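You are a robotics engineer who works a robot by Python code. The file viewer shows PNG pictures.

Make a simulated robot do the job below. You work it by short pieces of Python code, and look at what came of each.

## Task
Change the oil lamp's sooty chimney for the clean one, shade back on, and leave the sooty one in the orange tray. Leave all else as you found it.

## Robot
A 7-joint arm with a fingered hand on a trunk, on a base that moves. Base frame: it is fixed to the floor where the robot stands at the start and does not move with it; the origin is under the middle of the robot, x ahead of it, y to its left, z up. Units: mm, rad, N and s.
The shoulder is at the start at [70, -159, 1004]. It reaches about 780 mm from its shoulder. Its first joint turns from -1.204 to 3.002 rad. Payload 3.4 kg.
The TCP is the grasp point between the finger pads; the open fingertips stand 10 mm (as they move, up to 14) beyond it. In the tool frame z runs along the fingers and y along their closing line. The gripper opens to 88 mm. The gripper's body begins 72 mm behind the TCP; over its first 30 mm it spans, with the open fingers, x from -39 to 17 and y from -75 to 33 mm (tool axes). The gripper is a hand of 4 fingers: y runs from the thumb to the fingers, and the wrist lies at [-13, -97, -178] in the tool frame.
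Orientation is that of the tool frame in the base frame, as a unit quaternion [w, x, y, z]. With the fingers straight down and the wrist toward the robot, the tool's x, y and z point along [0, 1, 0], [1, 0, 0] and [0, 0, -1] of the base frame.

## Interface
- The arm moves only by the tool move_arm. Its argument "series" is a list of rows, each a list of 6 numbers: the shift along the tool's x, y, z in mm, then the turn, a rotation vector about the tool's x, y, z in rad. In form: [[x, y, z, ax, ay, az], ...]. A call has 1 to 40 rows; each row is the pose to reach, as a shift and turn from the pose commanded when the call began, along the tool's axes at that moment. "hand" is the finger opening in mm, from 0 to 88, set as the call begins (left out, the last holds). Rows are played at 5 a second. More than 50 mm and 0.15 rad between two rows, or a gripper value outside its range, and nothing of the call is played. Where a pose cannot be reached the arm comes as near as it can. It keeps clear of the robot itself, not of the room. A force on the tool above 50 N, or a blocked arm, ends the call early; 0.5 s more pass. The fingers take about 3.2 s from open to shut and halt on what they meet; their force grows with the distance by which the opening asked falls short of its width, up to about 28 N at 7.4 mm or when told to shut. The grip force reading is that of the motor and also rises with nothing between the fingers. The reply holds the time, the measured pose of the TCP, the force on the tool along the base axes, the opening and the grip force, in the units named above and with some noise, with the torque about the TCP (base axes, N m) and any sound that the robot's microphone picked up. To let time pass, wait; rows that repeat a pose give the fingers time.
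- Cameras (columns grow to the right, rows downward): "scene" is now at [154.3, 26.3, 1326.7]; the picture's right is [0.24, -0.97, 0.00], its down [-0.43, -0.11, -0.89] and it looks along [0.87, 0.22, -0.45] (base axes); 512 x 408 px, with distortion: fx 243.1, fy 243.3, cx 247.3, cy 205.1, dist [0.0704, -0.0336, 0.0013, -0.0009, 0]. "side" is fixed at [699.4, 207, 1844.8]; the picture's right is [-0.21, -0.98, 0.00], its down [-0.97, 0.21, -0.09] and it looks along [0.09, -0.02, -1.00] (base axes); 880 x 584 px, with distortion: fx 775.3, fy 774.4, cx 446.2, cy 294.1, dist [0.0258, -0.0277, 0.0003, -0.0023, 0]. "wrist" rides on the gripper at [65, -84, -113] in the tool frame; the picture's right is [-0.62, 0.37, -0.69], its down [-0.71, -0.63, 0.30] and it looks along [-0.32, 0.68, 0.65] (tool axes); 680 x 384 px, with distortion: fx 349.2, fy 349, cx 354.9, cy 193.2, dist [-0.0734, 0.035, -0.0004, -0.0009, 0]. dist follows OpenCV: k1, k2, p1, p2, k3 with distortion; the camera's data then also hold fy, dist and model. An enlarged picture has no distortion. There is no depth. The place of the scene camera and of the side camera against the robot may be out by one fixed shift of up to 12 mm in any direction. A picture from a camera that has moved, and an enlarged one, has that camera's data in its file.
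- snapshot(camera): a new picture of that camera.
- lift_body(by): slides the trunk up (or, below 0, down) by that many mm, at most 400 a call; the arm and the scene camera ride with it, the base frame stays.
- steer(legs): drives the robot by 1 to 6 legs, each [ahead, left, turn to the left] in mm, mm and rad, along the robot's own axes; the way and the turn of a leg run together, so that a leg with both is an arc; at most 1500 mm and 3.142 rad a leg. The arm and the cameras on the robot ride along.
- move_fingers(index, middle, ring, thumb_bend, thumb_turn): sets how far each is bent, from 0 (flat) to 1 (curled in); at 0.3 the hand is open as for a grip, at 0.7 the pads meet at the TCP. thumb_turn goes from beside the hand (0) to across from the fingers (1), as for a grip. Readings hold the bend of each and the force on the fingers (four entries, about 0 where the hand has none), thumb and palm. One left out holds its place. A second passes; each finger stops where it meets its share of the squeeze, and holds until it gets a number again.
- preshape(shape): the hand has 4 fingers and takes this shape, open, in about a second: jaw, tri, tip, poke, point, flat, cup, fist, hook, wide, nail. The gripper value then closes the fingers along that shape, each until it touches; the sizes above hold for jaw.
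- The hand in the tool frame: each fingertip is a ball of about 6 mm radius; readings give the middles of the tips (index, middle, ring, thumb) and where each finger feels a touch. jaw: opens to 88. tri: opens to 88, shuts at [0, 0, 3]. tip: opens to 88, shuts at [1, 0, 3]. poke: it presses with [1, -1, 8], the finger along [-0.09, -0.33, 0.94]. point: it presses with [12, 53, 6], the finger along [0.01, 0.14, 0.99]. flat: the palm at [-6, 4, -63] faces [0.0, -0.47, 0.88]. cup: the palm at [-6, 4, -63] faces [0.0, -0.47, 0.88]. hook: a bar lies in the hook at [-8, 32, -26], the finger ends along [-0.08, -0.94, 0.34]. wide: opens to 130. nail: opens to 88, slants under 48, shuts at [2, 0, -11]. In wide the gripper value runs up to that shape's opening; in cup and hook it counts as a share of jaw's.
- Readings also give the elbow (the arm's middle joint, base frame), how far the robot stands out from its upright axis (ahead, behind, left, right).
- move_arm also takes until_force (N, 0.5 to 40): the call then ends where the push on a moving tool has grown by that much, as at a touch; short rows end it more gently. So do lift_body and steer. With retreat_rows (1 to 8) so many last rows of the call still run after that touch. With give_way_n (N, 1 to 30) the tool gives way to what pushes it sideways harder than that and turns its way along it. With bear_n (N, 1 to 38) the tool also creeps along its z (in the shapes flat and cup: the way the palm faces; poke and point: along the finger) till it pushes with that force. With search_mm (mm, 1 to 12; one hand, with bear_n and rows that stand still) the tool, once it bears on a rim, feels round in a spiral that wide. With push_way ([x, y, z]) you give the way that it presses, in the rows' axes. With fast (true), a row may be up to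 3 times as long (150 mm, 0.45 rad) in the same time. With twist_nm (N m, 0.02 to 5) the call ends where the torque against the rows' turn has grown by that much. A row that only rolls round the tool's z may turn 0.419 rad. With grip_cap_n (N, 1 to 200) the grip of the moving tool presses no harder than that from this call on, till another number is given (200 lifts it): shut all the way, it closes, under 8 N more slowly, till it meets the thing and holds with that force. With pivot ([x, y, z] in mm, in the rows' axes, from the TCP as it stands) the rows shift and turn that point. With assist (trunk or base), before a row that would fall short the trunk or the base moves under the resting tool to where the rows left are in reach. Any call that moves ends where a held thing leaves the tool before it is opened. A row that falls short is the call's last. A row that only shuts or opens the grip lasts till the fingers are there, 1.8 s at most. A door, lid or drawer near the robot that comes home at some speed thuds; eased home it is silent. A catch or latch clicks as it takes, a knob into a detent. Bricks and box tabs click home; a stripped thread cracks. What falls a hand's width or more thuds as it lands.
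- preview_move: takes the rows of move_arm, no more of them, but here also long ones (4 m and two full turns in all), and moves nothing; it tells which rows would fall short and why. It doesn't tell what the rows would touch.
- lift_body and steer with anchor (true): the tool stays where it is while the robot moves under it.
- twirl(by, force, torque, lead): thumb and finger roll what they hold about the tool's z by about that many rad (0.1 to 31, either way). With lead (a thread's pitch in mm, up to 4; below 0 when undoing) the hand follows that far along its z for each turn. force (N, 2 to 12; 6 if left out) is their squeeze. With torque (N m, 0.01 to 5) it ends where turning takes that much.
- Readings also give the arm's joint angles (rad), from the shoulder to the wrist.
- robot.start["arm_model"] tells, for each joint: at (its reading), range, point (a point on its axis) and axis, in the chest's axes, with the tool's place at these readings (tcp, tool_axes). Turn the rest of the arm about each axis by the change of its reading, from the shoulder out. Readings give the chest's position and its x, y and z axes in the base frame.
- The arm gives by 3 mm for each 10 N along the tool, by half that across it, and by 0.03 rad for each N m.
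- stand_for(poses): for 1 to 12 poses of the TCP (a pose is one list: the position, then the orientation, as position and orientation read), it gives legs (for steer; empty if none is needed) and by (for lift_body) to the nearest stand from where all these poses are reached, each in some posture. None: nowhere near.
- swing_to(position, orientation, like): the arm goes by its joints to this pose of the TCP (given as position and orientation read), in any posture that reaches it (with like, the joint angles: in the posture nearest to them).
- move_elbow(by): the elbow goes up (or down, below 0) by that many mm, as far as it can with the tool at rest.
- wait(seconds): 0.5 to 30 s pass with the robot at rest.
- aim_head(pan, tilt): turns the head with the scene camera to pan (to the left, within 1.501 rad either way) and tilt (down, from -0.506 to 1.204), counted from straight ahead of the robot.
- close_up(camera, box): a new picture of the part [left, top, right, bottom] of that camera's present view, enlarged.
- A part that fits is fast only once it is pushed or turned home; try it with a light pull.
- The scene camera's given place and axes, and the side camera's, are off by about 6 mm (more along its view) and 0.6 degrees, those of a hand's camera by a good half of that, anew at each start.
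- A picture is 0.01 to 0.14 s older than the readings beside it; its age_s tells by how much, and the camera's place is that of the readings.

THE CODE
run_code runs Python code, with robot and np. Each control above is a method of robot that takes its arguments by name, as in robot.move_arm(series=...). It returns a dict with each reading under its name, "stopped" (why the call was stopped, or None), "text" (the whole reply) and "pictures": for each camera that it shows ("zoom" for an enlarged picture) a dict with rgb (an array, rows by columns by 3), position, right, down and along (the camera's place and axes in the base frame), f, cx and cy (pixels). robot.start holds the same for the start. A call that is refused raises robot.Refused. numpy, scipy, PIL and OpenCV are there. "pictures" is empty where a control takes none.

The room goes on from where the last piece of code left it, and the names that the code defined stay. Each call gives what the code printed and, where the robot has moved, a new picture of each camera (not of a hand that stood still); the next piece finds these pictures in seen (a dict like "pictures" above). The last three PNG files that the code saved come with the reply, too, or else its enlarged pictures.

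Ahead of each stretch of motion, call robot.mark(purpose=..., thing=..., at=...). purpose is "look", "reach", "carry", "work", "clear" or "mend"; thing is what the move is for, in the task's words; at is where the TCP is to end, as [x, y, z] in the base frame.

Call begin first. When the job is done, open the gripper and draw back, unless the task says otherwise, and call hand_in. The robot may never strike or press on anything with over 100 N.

Request:
begin()

```text
The code runs in /workdir/runs/start0.
time: 0.0
position: [239.9, 233.8, 1124.4]
orientation: [0.0, 0.707, 0.707, 0.001]
ft_force: [-0.3, 0.4, -0.9]
wrist_torque: [0.04, 0.0, -0.03]
opening: 87.7
grip_force: 0.0
shape: jaw
bend: [0.3, 0.3, 0.3, 0.3, 0.97]
finger forces: [0.0, 0.0, 0.1, 0.0, 0.1, 0.0]
fingertips: [[4.6, 48.4, 2.1], [-8.4, 50.1, 3.5], [-23.1, 49.6, -0.3], [0.2, -49.8, 1.1]]
joint angles: [2.763, -0.234, 1.712, 1.306, 2.084, 1.705, -1.527]
elbow: [164.4, -66.1, 1252.3]
trunk travel left (down, up): [-626.0, 214.0]
robot x, y, heading: [0.3, 1.2, 0.001]
stands out: [303.0, 225.0, 319.0, 222.0]
chest position: [0.1, -1.6, 1003.5]
chest axes: [[1.0, 0.0, 0.0001], [0.0, 1.0, 0.0], [-0.0001, 0.0, 1.0]]
head pan, tilt: [0.248, 0.464]
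at 0 s; pictures: scene, wrist, side
```

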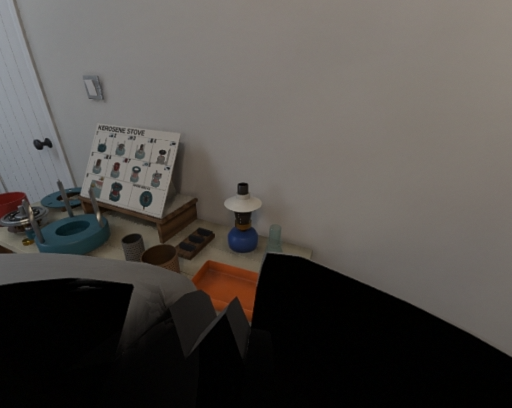

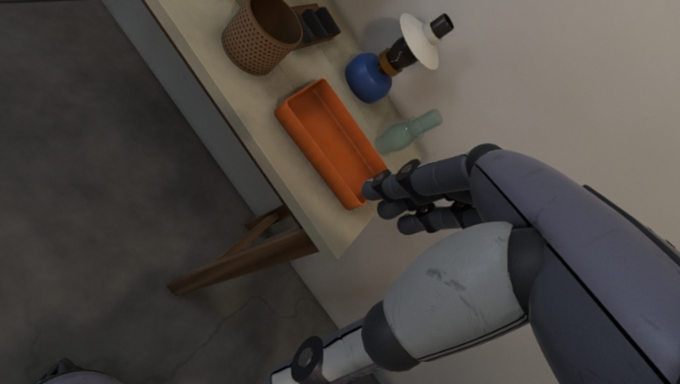

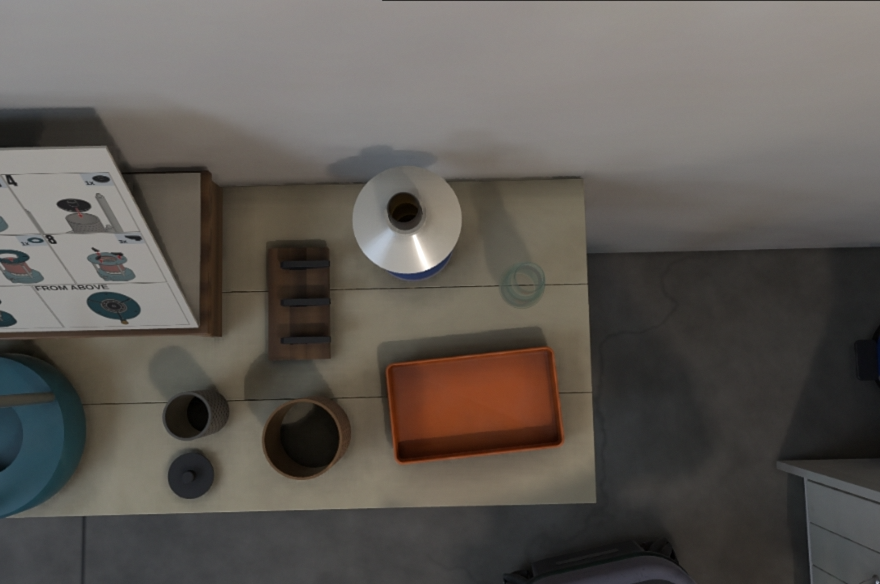

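```python
import numpy as np
from PIL import Image
print(robot.start.keys())
print(robot.start['arm_model'])
for k,p in robot.start['pictures'].items():
    print(k,{a:b for a,b in p.items() if a!='rgb'})
a=robot.close_up(camera='scene',box=[205,170,305,270])
b=robot.close_up(camera='side',box=[330,150,570,330])
c=robot.close_up(camera='wrist',box=[320,0,480,170])
for n,r in zip('abc',(a,b,c)):
    p=r['pictures']['zoom']; print({x:y for x,y in p.items() if x!='rgb'},p['rgb'].shape)
    Image.fromarray(p['rgb']).save(n+'.png')
```

```text
dict_keys(['stopped', 'text', 'time', 'position', 'orientation', 'ft_force', 'wrist_torque', 'opening', 'grip_force', 'shape', 'bend', 'finger forces', 'fingertips', 'joint angles', 'elbow', 'trunk travel left (down, up)', 'robot x, y, heading', 'stands out', 'chest position', 'chest axes', 'head pan, tilt', 'pictures', 'arm_model'])
{'at': [2.76286, -0.23422, 1.71269, 1.30586, 2.0848, 1.70484, -1.52734], 'range': [[-1.15192, 2.96706], [-0.40143, 2.56563], [-2.56563, 2.56563], [0.03491, 2.51327], [-2.86234, 2.86234], [-2.00713, 2.00713], [-3.00197, 3.00197]], 'point': [[70.1, -92.1, 0.3], [70.1, -158.8, 0.3], [100.3, -139.3, 76.1], [164.5, -66.4, 248.5], [165.3, 25.4, 282.2], [142.6, 222.2, 298.3], [175.7, 222.2, 254.4]], 'axis': [[0.0, -1.0, 0.0], [0.9291, 0.0, -0.3699], [0.3598, 0.232, 0.9037], [-0.9076, -0.1376, 0.3966], [-0.1146, 0.9901, 0.0812], [-0.7979, -0.0431, -0.6012], [0.6018, 0.0003, -0.7987]], 'slides': [False, False, False, False, False, False, False], 'tcp': [239.4, 234.9, 120.5], 'tool_axes': [[0.0001, 1.0, 0.0004], [1.0, -0.0001, 0.0], [0.0, 0.0004, -1.0]]}
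scene {'position': array([ 154.3,   26.3, 1326.7]), 'right': array([ 0.2446, -0.9696,  0.    ]), 'down': array([-0.4335, -0.1094, -0.8945]), 'along': array([ 0.8673,  0.2187, -0.4471]), 'f': 243.1, 'cx': 247.3, 'cy': 205.1, 'fy': 243.3, 'dist': array([ 0.0704, -0.0336,  0.0013, -0.0009,  0.    ]), 'model': 'radial', 'age_s': 0.023}
wrist {'position': array([ 154.9,  299.7, 1237.1]), 'right': array([ 0.3689, -0.62  ,  0.6925]), 'down': array([-0.6298, -0.7146, -0.3044]), 'along': array([ 0.6836, -0.3239, -0.654 ]), 'f': 349.2, 'cx': 354.9, 'cy': 193.2, 'fy': 349.0, 'dist': array([-0.0734,  0.035 , -0.0004, -0.0009,  0.    ]), 'model': 'radial', 'age_s': 0.027}
side {'position': array([ 699.4,  207. , 1844.8]), 'right': array([-0.2081, -0.9781,  0.    ]), 'down': array([-0.9743,  0.2073, -0.088 ]), 'along': array([ 0.0861, -0.0183, -0.9961]), 'f': 775.3, 'cx': 446.2, 'cy': 294.1, 'fy': 774.4, 'dist': array([ 0.0258, -0.0277,  0.0003, -0.0023,  0.    ]), 'model': 'radial', 'age_s': 0.076}
{'position': array([ 154.3,   26.3, 1326.7]), 'right': array([ 0.2446, -0.9696,  0.    ]), 'down': array([-0.4335, -0.1094, -0.8945]), 'along': array([ 0.8673,  0.2187, -0.4471]), 'f': 1001.0, 'cx': 224.3, 'cy': 144.1, 'age_s': 0.023} (410, 512, 3)
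{'position': array([ 699.4,  207. , 1844.8]), 'right': array([-0.2081, -0.9781,  0.    ]), 'down': array([-0.9743,  0.2073, -0.088 ]), 'along': array([ 0.0861, -0.0183, -0.9961]), 'f': 2497.8, 'cx': 427.3, 'cy': 464.4, 'age_s': 0.076} (580, 880, 3)
{'position': array([ 154.9,  299.7, 1237.1]), 'right': array([ 0.3689, -0.62  ,  0.6925]), 'down': array([-0.6298, -0.7146, -0.3044]), 'along': array([ 0.6836, -0.3239, -0.654 ]), 'f': 767.0, 'cx': 237.6, 'cy': 435.8, 'age_s': 0.027} (385, 680, 3)
at 0 s; pictures: a.png, b.png, c.png
```

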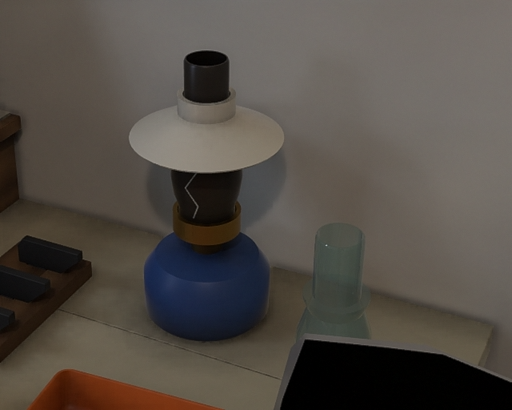

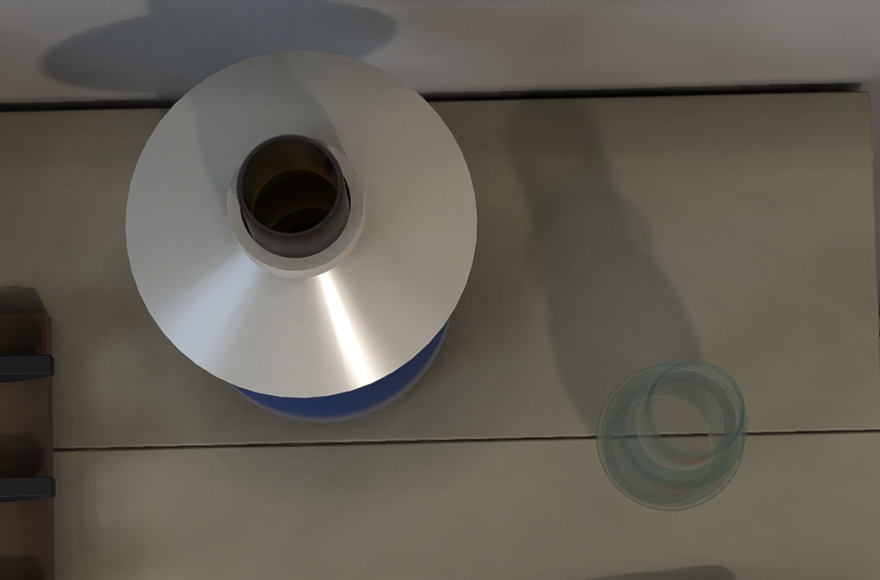

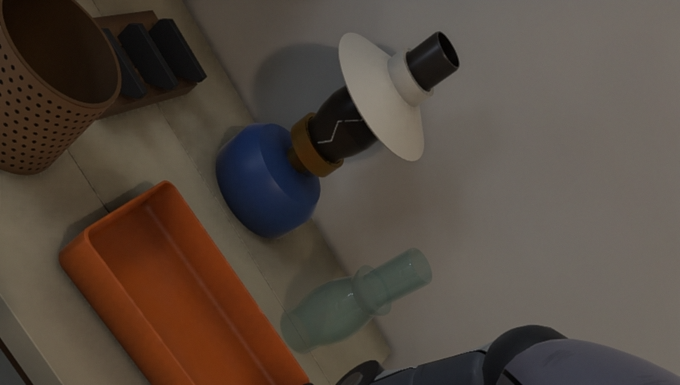

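```python
Z={}
def zoom(cam,box,name):
    r=robot.close_up(camera=cam,box=box); p=r['pictures']['zoom']; Z[name]=p
    Image.fromarray(p['rgb']).save(name+'.png'); print(name,p['f'],p['cx'],p['cy'],p['rgb'].shape); return p
Z['a']=a['pictures']['zoom'];Z['b']=b['pictures']['zoom'];Z['c']=c['pictures']['zoom']
def up(name,k=2):
    im=Image.fromarray(Z[name]['rgb']); im=im.resize((im.width*k,im.height*k),Image.LANCZOS)
    arr=np.array(im).astype(float); arr=255*(arr/255)**0.65
    Image.fromarray(arr.astype(np.uint8)).save(name+'.png')
zoom('scene',[205,177,285,257],'s1');up('s1')
zoom('wrist',[340,5,460,110],'w1');up('w1')
zoom('wrist',[360,95,460,165],'w2');up('w2')
```

```text
s1 1248.6 267.6 144.1 (410, 512, 3)
w1 1230.5 176.6 679.3 (385, 680, 3)
w2 1889.4 38.1 537.7 (385, 680, 3)
at 0 s; pictures: s1.png, w1.png, w2.png
```

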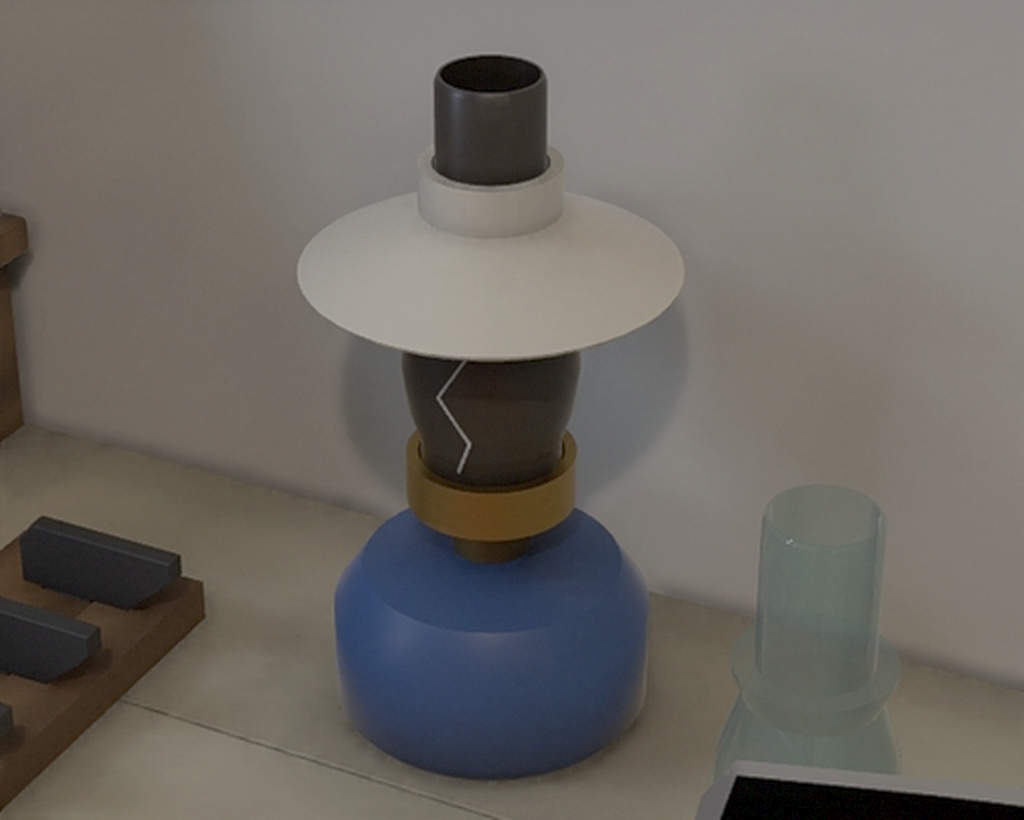

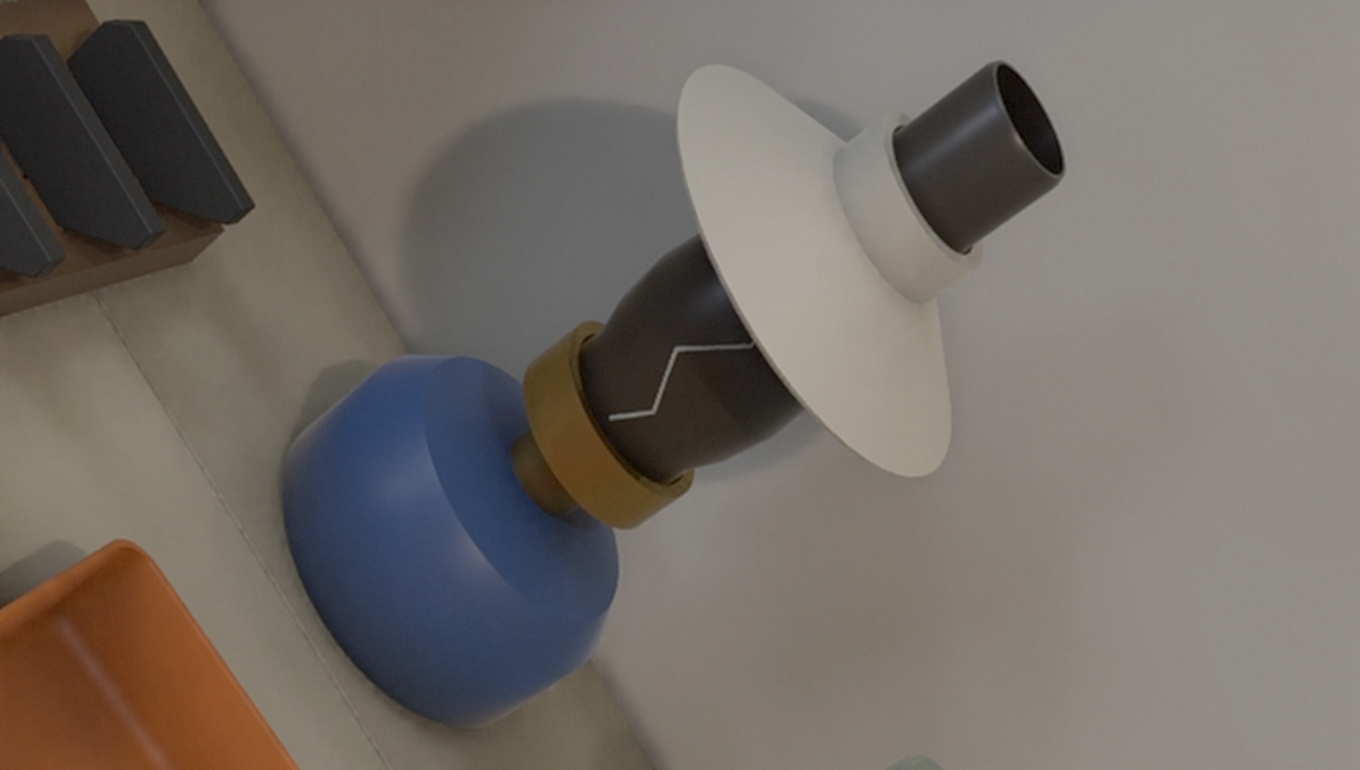

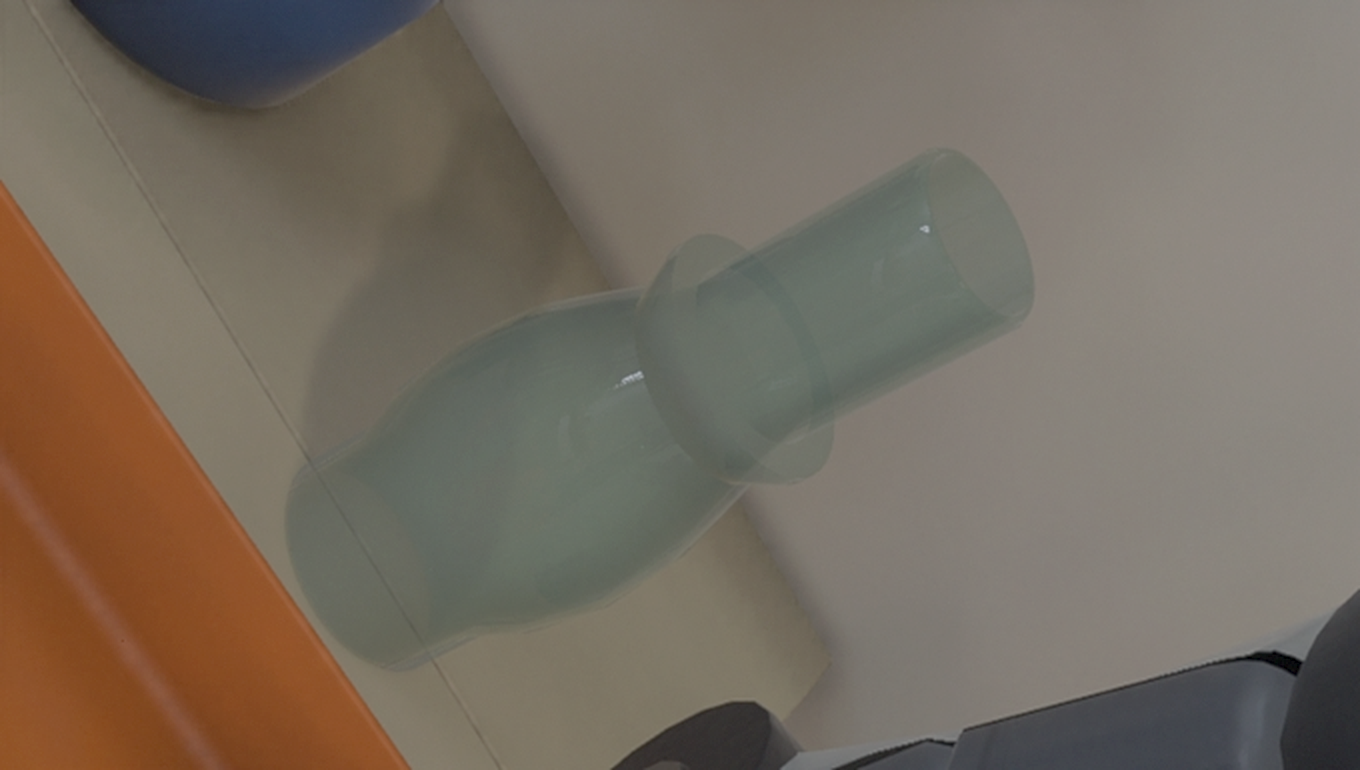

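```python
import cv2
from scipy.spatial.transform import Rotation as Rot
from scipy.optimize import least_squares
def ray(p,u,v):
    if 'dist' in p:
        K=np.array([[p['f'],0,p['cx']],[0,p.get('fy',p['f']),p['cy']],[0,0,1]])
        x,y=cv2.undistortPoints(np.array([[[u,v]]],float),K,np.array(p['dist']))[0,0]
    else: x=(u-p['cx'])/p['f'];y=(v-p['cy'])/p['f']
    d=p['along']+x*p['right']+y*p['down']; return np.array(p['position']),d/np.linalg.norm(d)
def proj(p,P):
    P=np.atleast_2d(P)-p['position']; z=P@p['along']; x=P@p['right']/z; y=P@p['down']/z
    if 'dist' in p:
        k1,k2,p1,p2,k3=p['dist']; r2=x*x+y*y; g=1+k1*r2+k2*r2*r2+k3*r2**3
        x,y=x*g+2*p1*x*y+p2*(r2+2*x*x), y*g+p1*(r2+2*y*y)+2*p2*x*y
    return np.c_[p['cx']+p['f']*x,p['cy']+p.get('fy',p['f'])*y]
def tri(*rs):
    A=np.zeros((3,3));b=np.zeros(3)
    for o,d in rs:
        M=np.eye(3)-np.outer(d,d);A+=M;b+=M@o
    P=np.linalg.solve(A,b)
    return P.round(1),[round(float(np.linalg.norm(np.cross(P-o,d))),1) for o,d in rs]
def onz(r,z):
    o,d=r; return (o+d*(z-o[2])/d[2]).round(1)
S0=robot.start['pictures']
print('sooty top',tri(ray(Z['s1'],491/2,74/2),ray(Z['w1'],1030/2,119/2),ray(Z['b'],291,184)))
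print(' scene+side',tri(ray(Z['s1'],491/2,74/2),ray(Z['b'],291,184)),' wrist+side',tri(ray(Z['w1'],1030/2,119/2),ray(Z['b'],291,184)),'s+w',tri(ray(Z['s1'],491/2,74/2),ray(Z['w1'],1030/2,119/2)))
print('shade rim c',tri(ray(Z['s1'],491/2,268/2),ray(Z['w1'],816/2,270/2),ray(Z['b'],301.5,224)))
print('clean top',tri(ray(Z['s1'],824/2,516/2),ray(Z['w2'],981/2,234/2),ray(Z['b'],694,412)))
print('clean bot',tri(ray(Z['w2'],358/2,566/2),ray(Z['b'],661,448)))
print('table corner far right',tri(ray(Z['a'],493,324),ray(Z['w2'],831/2,660/2),ray(Z['b'],869,93)))
print('table corner near right',tri(ray(S0['wrist'],335,259),ray(S0['side'],596,502)))
```

```text
sooty top (array([ 867.3,  216.5, 1035.5]), [4.2, 3.9, 1.8])
 scene+side (array([ 869. ,  218.8, 1033. ]), [2.2, 2.2])  wrist+side (array([ 868.7,  214.7, 1036.4]), [2.0, 2.0]) s+w (array([ 847.2,  215.1, 1041.9]), [0.3, 0.3])
shade rim c (array([866.8, 217. , 967.4]), [4.1, 3.4, 1.7])
clean top (array([772.8,  92. , 949.3]), [5.5, 5.4, 2.6])
clean bot (array([775.5,  88.3, 799.6]), [2.0, 2.0])
table corner far right (array([904.1, -30.5, 797.7]), [4.6, 5.0, 2.4])
table corner near right (array([476.9,  49.7, 792.3]), [0.8, 0.8])
at 0 s; pictures: none, as the robot has not moved
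```

```python
print('foot',onz(ray(S0['wrist'],172,288),0), 'foot2',onz(ray(S0['wrist'],247,226),0))
zoom('side',[340,300,620,510],'t1');up('t1',1)
zoom('wrist',[250,60,420,230],'t2');up('t2')
zoom('scene',[150,220,290,330],'t3');up('t3')
```

```text
foot [502.3  86.9   0. ] foot2 [856.3  26.    0. ]
t1 2143.7 346.2 -16.4 (580, 880, 3)
t2 780.2 385.0 302.1 (385, 680, 3)
t3 897.0 354.7 -48.4 (410, 512, 3)
at 0 s; pictures: t1.png, t2.png, t3.png
```

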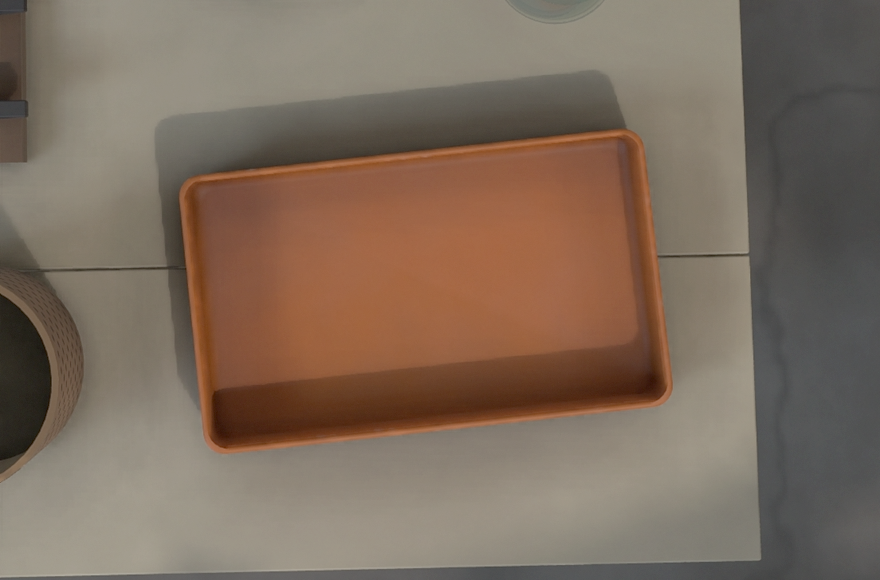

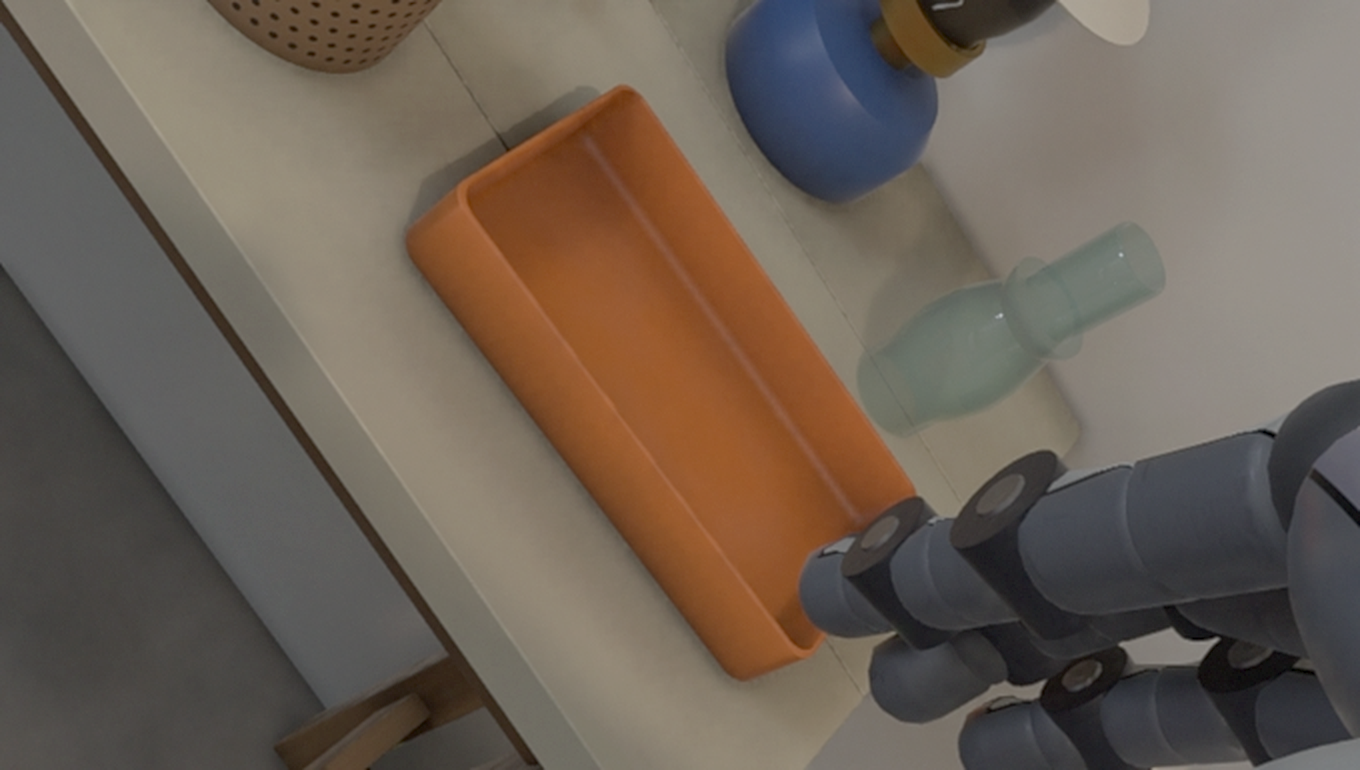

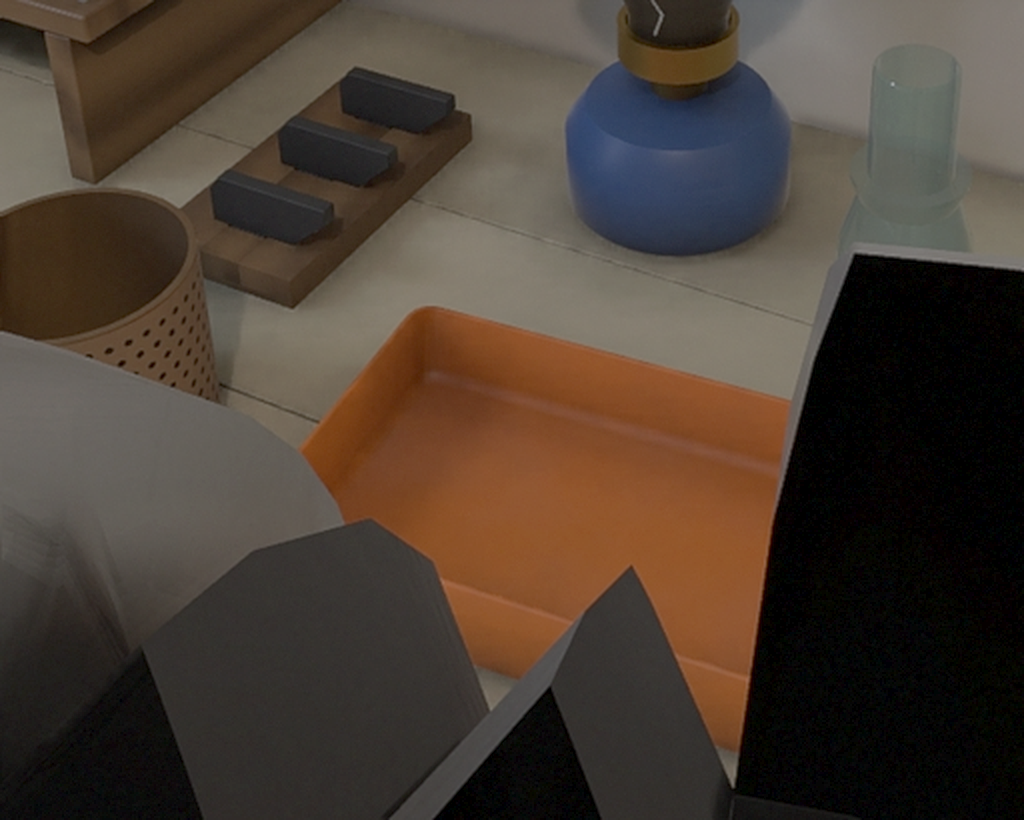

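```python
print(tri(ray(Z['t1'],186,181),ray(Z['t2'],627/2,88/2),ray(Z['t3'],423/2,308/2)))
print(tri(ray(Z['t1'],213,447),ray(Z['t2'],460/2,190/2)))
print(tri(ray(Z['t1'],666,400),ray(Z['t2'],806/2,654/2)))
cs=[onz(ray(Z['t1'],*q),835) for q in [(186,181),(213,447),(666,400),(638,134)]];print(cs,np.mean(cs,0))
print('brown pot', tri(ray(S0['side'],303,438),ray(S0['scene'],159,254),ray(S0['wrist'],277,18)))
AM=robot.start['arm_model']
q0=np.array(AM['at']);rng=np.array(AM['range']);pts=np.array(AM['point']);axs=np.array(AM['axis'])
def fk(q):
    R=np.eye(3);t=np.zeros(3);js=[]
    for i in range(7):
        js.append(R@pts[i]+t)
        Ri=Rot.from_rotvec(axs[i]/np.linalg.norm(axs[i])*(q[i]-q0[i])).as_matrix()
        t=t+R@(pts[i]-Ri@pts[i]);R=R@Ri
    return R@np.array(AM['tcp'])+t, R@np.array(AM['tool_axes']).T, np.array(js)
Rd=np.array([[0,1,0],[1,0,0],[0,0,-1.]]).T
def Ry(yaw): return Rot.from_euler('z',yaw).as_matrix()@Rd
def quat(R):
    x,y,z,w=Rot.from_matrix(R).as_quat(); return [w,x,y,z]
def Rq(q): return Rot.from_quat([q[1],q[2],q[3],q[0]]).as_matrix()
def ik(P,R,chest,qi,head=0):
    H=Rot.from_euler('z',head).as_matrix()
    Pc=H.T@(np.array(P)-chest);Rc=H.T@R
    mid=rng.mean(1);hw=(rng[:,1]-rng[:,0])/2
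    def f(q):
        p,r,_=fk(q)
        return np.r_[(p-Pc),200*Rot.from_matrix(r@Rc.T).as_rotvec(),2*((q-mid)/hw)**3]
    s=least_squares(f,np.clip(qi,rng[:,0]+.01,rng[:,1]-.01),bounds=(rng[:,0],rng[:,1]))
    return s.x,np.linalg.norm(s.fun[:6]),(H@fk(s.x)[2].T).T+chest
tg={'lamp':(867,217,1015),'lampup':(867,217,1085),'clean':(774,90,930),'tray':(615,180,910),'trayup':(615,180,1010)}
for ch,yaw in [((220,200,1180),0.3),((230,260,1180),0.2),((230,260,1180),0.6),((220,200,1180),0.7)]:
    print(ch,yaw)
    for k,P in tg.items():
        q,e,js=ik(P,Ry(yaw),np.array(ch),np.array([1,.5,1,1.2,1,.5,0]))
        print('  ',k,q.round(2),round(e,1),js[3].round(),js[6].round())
for yaw in (0,0.3,0.6):
    print(robot.stand_for(poses=[list(P)+quat(Ry(yaw)) for P in tg.values()])['text'])
```

```text
(array([708.4, 283.4, 838.1]), [3.8, 3.6, 6.8])
(array([589. , 293.5, 840.2]), [0.1, 0.1])
(array([565.6,  81.9, 841.7]), [2.5, 2.5])
[array([711.4, 281.3, 835. ]), array([588.4, 293.8, 835. ]), array([565.7,  83.5, 835. ]), array([688.7,  69.1, 835. ])] [638.55  181.925 835.   ]
brown pot (array([642.5, 399.5, 890.1]), [5.4, 8.2, 3.3])
(220, 200, 1180) 0.3
   lamp [ 1.8   0.3   1.21  1.18  1.49  0.86 -2.45] 0.0 [ 560.  -16. 1234.] [ 810.  186. 1149.]
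   lampup [ 1.88  0.3   1.32  1.13  1.55  1.   -2.54] 0.0 [ 555.  -14. 1257.] [ 810.  186. 1219.]
   clean [ 2.25  0.36  0.32  1.79  1.    0.2  -1.56] 0.0 [ 514.  -50. 1325.] [ 717.   59. 1064.]
   tray [ 1.95  0.62  0.83  2.36  0.65  1.   -1.35] 0.0 [ 520. -105. 1250.] [ 558.  149. 1044.]
   trayup [ 2.08  0.78  1.11  2.42  1.06  1.11 -1.65] 0.0 [ 485. -138. 1275.] [ 558.  149. 1144.]
(230, 260, 1180) 0.2
   lamp [ 1.89  0.46  1.11  1.35  1.46  0.84 -2.33] 0.0 [5.53e+02 1.00e+00 1.25e+03] [ 807.  192. 1149.]
   lampup [ 1.94  0.47  1.25  1.31  1.53  1.   -2.44] 0.0 [ 547.   -0. 1267.] [ 807.  192. 1219.]
   clean [ 2.32  0.44  0.19  1.85  0.79  0.18 -1.35] 0.0 [ 507.  -13. 1333.] [ 714.   65. 1064.]
   tray [ 1.96  0.89  0.76  2.46  0.58  1.04 -1.43] 0.0 [ 485. -104. 1234.] [ 555.  155. 1044.]
   trayup [ 2.07  1.05  1.1   2.51  1.05  1.18 -1.75] 2.9 [ 449. -128. 1247.] [ 558.  156. 1145.]
(230, 260, 1180) 0.6
   lamp [ 1.91  0.46  1.03  1.25 -1.2  -0.68  0.08] 0.0 [ 5.510e+02 -1.000e+00  1.254e+03] [ 822.  171. 1149.]
   lampup [ 1.72  0.52  1.59  1.23  1.57  1.06 -3.  ] 3.0 [ 554.  -14. 1220.] [ 819.  172. 1218.]
   clean [ 1.91  0.98  0.9   1.73 -1.51 -0.51  0.11] 0.0 [ 471. -118. 1221.] [ 729.   44. 1064.]
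   tray [ 2.16  0.9   0.53  2.4   0.59  0.61 -1.76] 0.0 [ 468. -108. 1264.] [ 570.  134. 1044.]
   trayup [ 2.06  1.19  1.1   2.47  1.21  0.93 -2.32] 0.0 [ 420. -149. 1229.] [ 570.  134. 1144.]
(220, 200, 1180) 0.7
   lamp [ 1.83  0.29  1.11  1.07 -1.13 -0.73 -0.04] 0.0 [ 559.  -15. 1240.] [ 826.  166. 1149.]
   lampup [ 1.93  0.28  1.16  1.01 -1.07 -0.87 -0.07] 0.0 [ 552.  -11. 1268.] [ 826.  166. 1219.]
   clean [ 1.92  0.78  0.85  1.68 -1.41 -0.45  0.1 ] 0.0 [ 497. -141. 1237.] [ 733.   39. 1064.]
   tray [ 2.09  0.64  0.65  2.31  0.6   0.58 -1.64] 0.0 [ 505. -112. 1277.] [ 574.  129. 1044.]
   trayup [ 2.1   0.9   1.05  2.37  1.21  0.82 -2.2 ] 0.0 [ 464. -162. 1266.] [ 574.  129. 1144.]
legs: [[300.0, 525.0, 0.0]]
by: 100.0
legs: [[375.0, 525.0, 0.0]]
by: 0.0
legs: [[300.0, 450.0, 0.0]]
by: 200.0
at 0 s; pictures: scene, wrist, side
```

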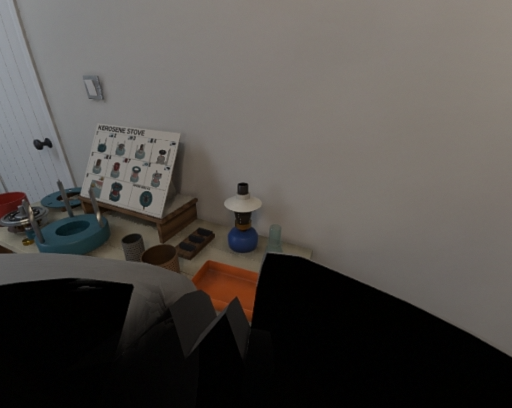

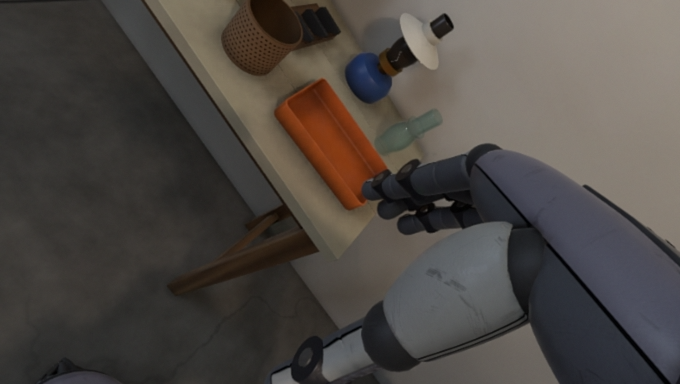

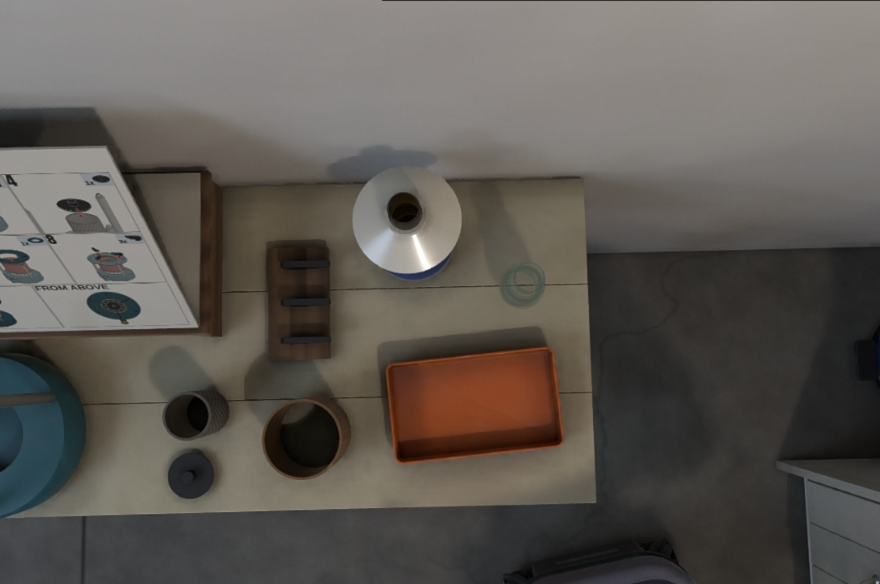

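```python
zoom('side',[470,480,730,584],'u1');up('u1',1)
zoom('wrist',[0,150,400,384],'u2');up('u2',2)
for z in (100,200,300):
    print(z,[onz(ray(S0['side'],*q),z) for q in [(505,575),(535,562),(640,542),(668,541),(690,575)]], onz(ray(S0['wrist'],65,359),z))
tg={'lamp':(867,217,1015),'lampup':(867,217,1085),'clean':(774,90,930),'tray':(638,200,905),'trayup':(638,200,1030)}
for ch,yaw in [((220,200,1130),0.0),((220,300,1130),0.0),((220,300,1130),-0.2),((230,400,1130),-0.2),((230,400,1130),0),((210,200,1180),0.1),((210,120,1180),0.2)]:
    print(ch,yaw)
    for k,P in tg.items():
        q,e,js=ik(P,Ry(yaw),np.array(ch),np.array([1.9,.5,1.2,1.3,1.3,1,-2]))
        print('  ',k,q.round(2),round(e,1),js[3].round(),round(np.linalg.norm(js[5]-js[1])))
```

```text
u1 2628.0 -81.0 -414.6 (580, 880, 3)
u2 555.1 586.1 70.9 (385, 680, 3)
100 [array([220.6, 177.1, 100. ]), array([233.9, 107. , 100. ]), array([ 227.6, -127.5,  100. ]), array([ 217. , -188.1,  100. ]), array([ 136.8, -218.1,  100. ])] [199.4 183.8 100. ]
200 [array([248.1, 178.8, 200. ]), array([260.5, 112.8, 200. ]), array([ 254.7, -108.3,  200. ]), array([ 244.7, -165.4,  200. ]), array([ 169. , -193.8,  200. ])] [195.5 194.  200. ]
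300 [array([275.5, 180.5, 300. ]), array([287.2, 118.5, 300. ]), array([281.7, -89.2, 300. ]), array([ 272.3, -142.8,  300. ]), array([ 201.3, -169.4,  300. ])] [191.6 204.2 300. ]
(220, 200, 1130) 0.0
   lamp [ 1.91  0.23  1.21  1.15  1.44  1.07 -2.13] 0.0 [ 556.    4. 1213.] 511
   lampup [ 1.99  0.2   1.29  1.05  1.54  1.18 -2.25] 0.0 [ 549.   13. 1237.] 524
   clean [ 2.02  0.74  0.94  1.85  1.14  0.9  -1.83] 0.0 [ 497. -131. 1211.] 389
   tray [ 2.06  0.46  0.94  2.27  0.97  1.16 -1.16] 0.0 [ 529.  -62. 1238.] 294
   trayup [ 2.23  0.6   1.22  2.24  1.37  1.3  -1.47] 0.0 [ 490.  -94. 1274.] 301
(220, 300, 1130) 0.0
   lamp [ 1.96  0.49  1.15  1.31  1.47  0.99 -2.24] 0.0 [ 534.   32. 1218.] 488
   lampup [ 2.03  0.47  1.25  1.22  1.55  1.13 -2.36] 0.0 [ 529.   39. 1238.] 502
   clean [ 2.05  1.01  0.9   1.84  1.19  0.83 -2.14] 0.0 [ 447.  -84. 1191.] 393
   tray [ 2.03  0.94  0.89  2.4   0.83  1.15 -1.47] 0.0 [ 462.  -72. 1195.] 260
   trayup [ 2.19  1.03  1.24  2.38  1.3   1.34 -1.76] 0.0 [ 431.  -85. 1220.] 267
(220, 300, 1130) -0.2
   lamp [ 1.99  0.43  1.1   1.3   1.43  1.08 -2.01] 0.0 [ 537.   47. 1226.] 491
   lampup [ 2.07  0.41  1.18  1.2   1.52  1.2  -2.14] 0.0 [ 530.   54. 1248.] 504
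   clean [ 2.02  0.98  0.94  1.85  1.1   0.97 -1.88] 0.0 [ 456.  -78. 1191.] 390
   tray [ 2.11  0.8   0.82  2.39  0.9   1.22 -1.2 ] 0.0 [ 480.  -45. 1222.] 263
   trayup [ 2.26  0.93  1.16  2.36  1.32  1.41 -1.52] 0.0 [ 442.  -68. 1242.] 270
(230, 400, 1130) -0.2
   lamp [ 2.02  0.69  1.08  1.4   1.42  1.03 -2.16] 0.0 [ 514.   82. 1219.] 474
   lampup [ 2.09  0.67  1.17  1.31  1.5   1.17 -2.28] 0.0 [ 510.   88. 1238.] 488
   clean [ 2.    1.23  0.98  1.78  1.16  0.91 -2.22] 0.0 [ 411.  -15. 1164.] 404
   tray [ 1.91  1.39  1.01  2.45  0.79  1.23 -1.71] 0.0 [ 376.  -29. 1141.] 248
   trayup [ 2.12  1.39  1.32  2.42  1.25  1.47 -1.91] 0.0 [ 371.  -29. 1165.] 255
(230, 400, 1130) 0
   lamp [ 1.98  0.75  1.14  1.39  1.48  0.96 -2.43] 0.0 [ 509.   70. 1208.] 476
   lampup [ 2.04  0.72  1.26  1.3   1.55  1.12 -2.53] 0.0 [ 508.   78. 1225.] 490
   clean [ 2.02  1.26  0.97  1.74  1.31  0.81 -2.53] 0.0 [ 405.  -18. 1162.] 412
   tray [ 1.87  1.47  1.07  2.44  0.84  1.09 -1.98] 0.0 [ 355.  -34. 1133.] 252
   trayup [ 2.07  1.46  1.38  2.41  1.3   1.36 -2.16] 0.0 [ 355.  -33. 1154.] 259
(210, 200, 1180) 0.1
   lamp [ 1.81  0.23  1.19  1.12  1.42  0.94 -2.22] 0.0 [ 553.    4. 1236.] 515
   lampup [ 1.9   0.22  1.27  1.07  1.5   1.06 -2.33] 0.0 [ 547.    6. 1262.] 522
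   clean [ 2.02  0.63  0.73  1.77  1.08  0.65 -1.78] 0.0 [ 503. -107. 1265.] 406
   tray [ 1.93  0.45  0.87  2.2   0.78  1.07 -1.18] 0.0 [ 532.  -61. 1254.] 312
   trayup [ 2.13  0.6   1.13  2.25  1.19  1.18 -1.49] 0.0 [ 494.  -96. 1301.] 298
(210, 120, 1180) 0.2
   lamp [ 1.72  0.    1.31  0.87  1.41  0.97 -2.35] 0.0 [ 558.  -12. 1214.] 543
   lampup [ 1.82 -0.02  1.37  0.8   1.5   1.08 -2.45] 0.0 [ 552.   -5. 1244.] 549
   clean [ 1.94  0.46  0.84  1.71  1.11  0.69 -1.78] 0.0 [ 529. -143. 1258.] 419
   tray [ 1.81  0.25  1.03  2.03  0.84  1.12 -1.27] 0.0 [ 553.  -85. 1231.] 351
   trayup [ 2.09  0.34  1.2   2.08  1.23  1.16 -1.48] 0.0 [ 522. -107. 1307.] 338
at 0 s; pictures: u1.png, u2.png
```

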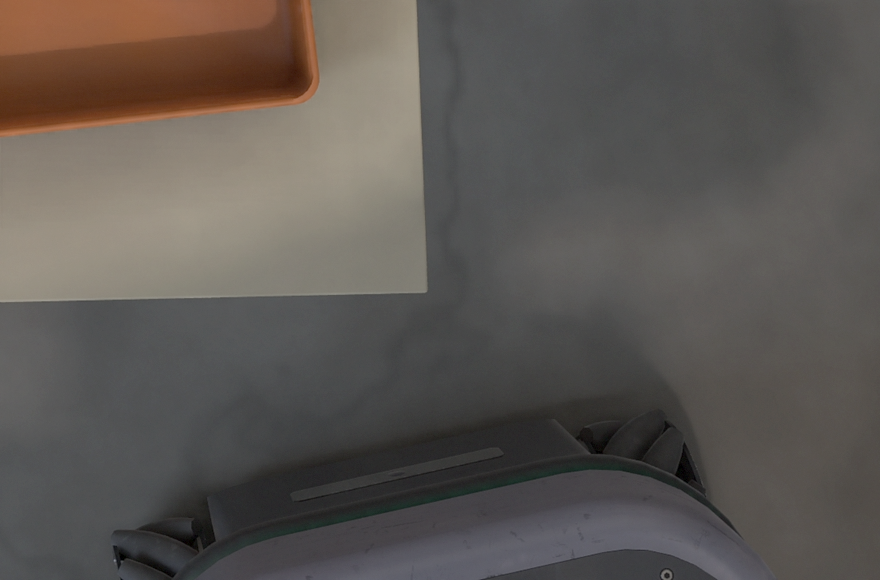

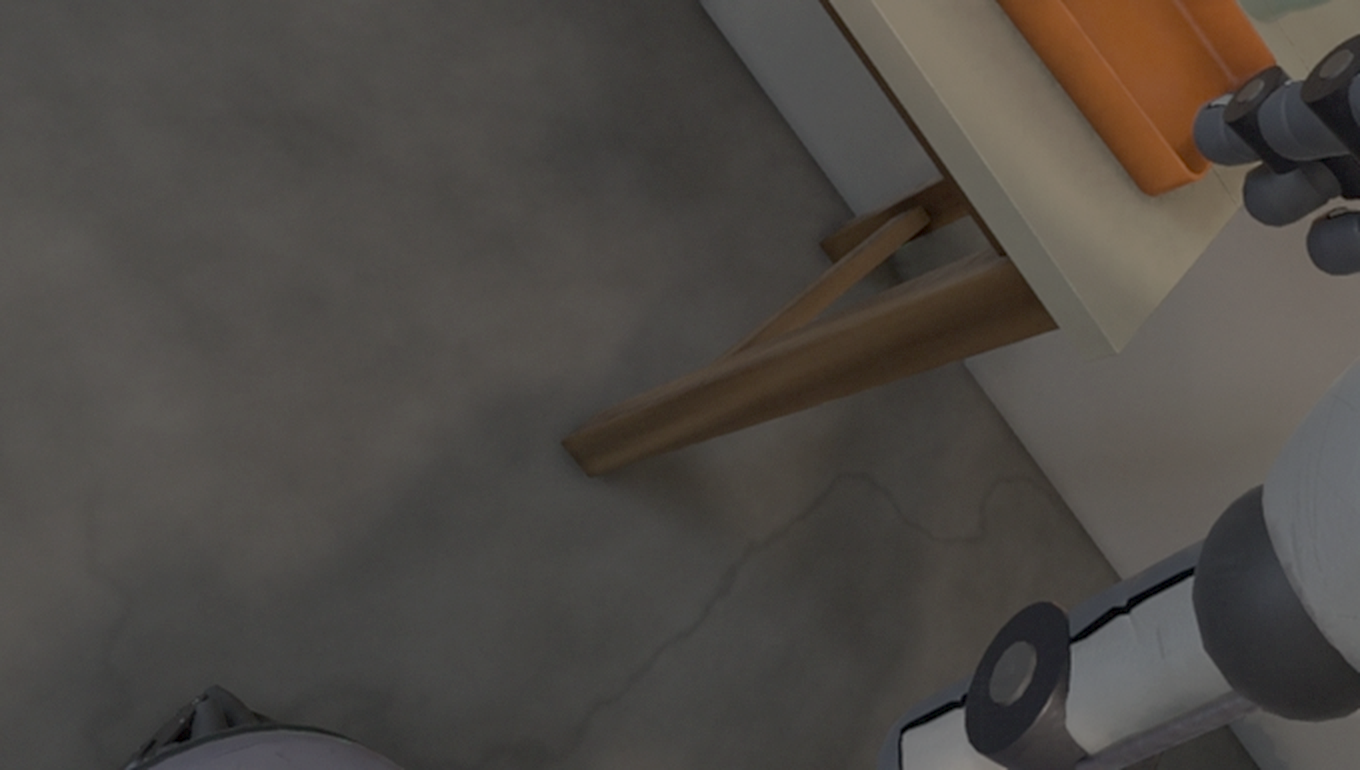

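```python
robot.mark(purpose='reach',thing='sooty chimney',at=[867,217,1018])
def show(r,extra=()):
    print('stopped:',r['stopped'])
    for k in ('time','position','orientation','ft_force','wrist_torque','opening','grip_force','finger forces','fingertips','joint angles')+tuple(extra):
        if k in r: print(' ',k,r[k])
r=robot.lift_body(by=130,anchor=True);print(r['text'])
r=robot.steer(legs=[[215,235,0]]);print(r['text'])
r=robot.aim_head(pan=-0.1,tilt=0.85);print(r['text'])
```

```text
time: 2.6
position: [239.8, 233.9, 1124.0]
orientation: [0.0, 0.707, 0.707, 0.001]
ft_force: [-0.6, 0.8, 0.2]
wrist_torque: [0.04, -0.01, 0.0]
opening: 87.9
grip_force: 0.0
shape: jaw
bend: [0.3, 0.3, 0.3, 0.3, 0.97]
finger forces: [0.0, 0.0, 0.0, 0.0, 0.0, 0.0]
fingertips: [[4.6, 48.4, 2.1], [-8.4, 50.1, 3.5], [-23.1, 49.6, -0.3], [0.2, -49.8, 1.1]]
joint angles: [2.677, -0.258, 1.602, 1.689, 2.005, 1.435, -1.216]
elbow: [184.9, -59.0, 1370.1]
trunk travel left (down, up): [-756.0, 84.0]
robot x, y, heading: [0.3, 1.2, 0.001]
stands out: [303.0, 225.0, 320.0, 223.0]
chest position: [0.4, -0.6, 1134.1]
chest axes: [[1.0, 0.0, 0.0001], [0.0, 1.0, 0.0], [-0.0001, 0.0, 1.0]]
head pan, tilt: [0.248, 0.464]
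time: 5.1
position: [455.7, 471.9, 1122.4]
orientation: [0.001, 0.706, 0.709, 0.0]
ft_force: [0.0, -0.6, -0.4]
wrist_torque: [0.0, 0.04, -0.04]
opening: 87.9
grip_force: 0.1
shape: jaw
bend: [0.3, 0.3, 0.3, 0.3, 0.97]
finger forces: [0.0, 0.0, 0.0, 0.0, 0.1, 0.1]
fingertips: [[4.6, 48.4, 2.1], [-8.4, 50.1, 3.5], [-23.1, 49.6, -0.3], [0.2, -49.8, 1.1]]
joint angles: [2.679, -0.257, 1.602, 1.689, 2.005, 1.435, -1.218]
elbow: [405.0, 175.8, 1370.7]
trunk travel left (down, up): [-756.0, 84.0]
robot x, y, heading: [218.6, 231.8, 0.003]
stands out: [304.0, 253.0, 320.0, 260.0]
chest position: [215.8, 236.3, 1133.1]
chest axes: [[1.0, 0.0043, -0.0003], [-0.0043, 1.0, -0.0005], [0.0003, 0.0005, 1.0]]
head pan, tilt: [0.248, 0.464]
time: 6.3
position: [455.4, 471.5, 1122.6]
orientation: [0.001, 0.706, 0.709, 0.0]
ft_force: [0.5, -0.7, 0.1]
wrist_torque: [0.04, -0.02, 0.03]
opening: 87.9
grip_force: 0.0
shape: jaw
bend: [0.3, 0.3, 0.3, 0.3, 0.97]
finger forces: [0.0, 0.1, 0.0, 0.0, 0.0, 0.0]
fingertips: [[4.6, 48.4, 2.1], [-8.4, 50.1, 3.5], [-23.1, 49.6, -0.3], [0.2, -49.8, 1.1]]
joint angles: [2.679, -0.257, 1.602, 1.689, 2.005, 1.435, -1.218]
elbow: [407.0, 177.1, 1369.2]
trunk travel left (down, up): [-756.0, 84.0]
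robot x, y, heading: [218.7, 231.9, 0.003]
stands out: [303.0, 253.0, 319.0, 260.0]
chest position: [215.6, 235.9, 1133.1]
chest axes: [[1.0, 0.0043, 0.0], [-0.0043, 1.0, 0.0], [0.0, 0.0, 1.0]]
head pan, tilt: [-0.099, 0.848]
at 6 s; pictures: scene, wrist, side
```

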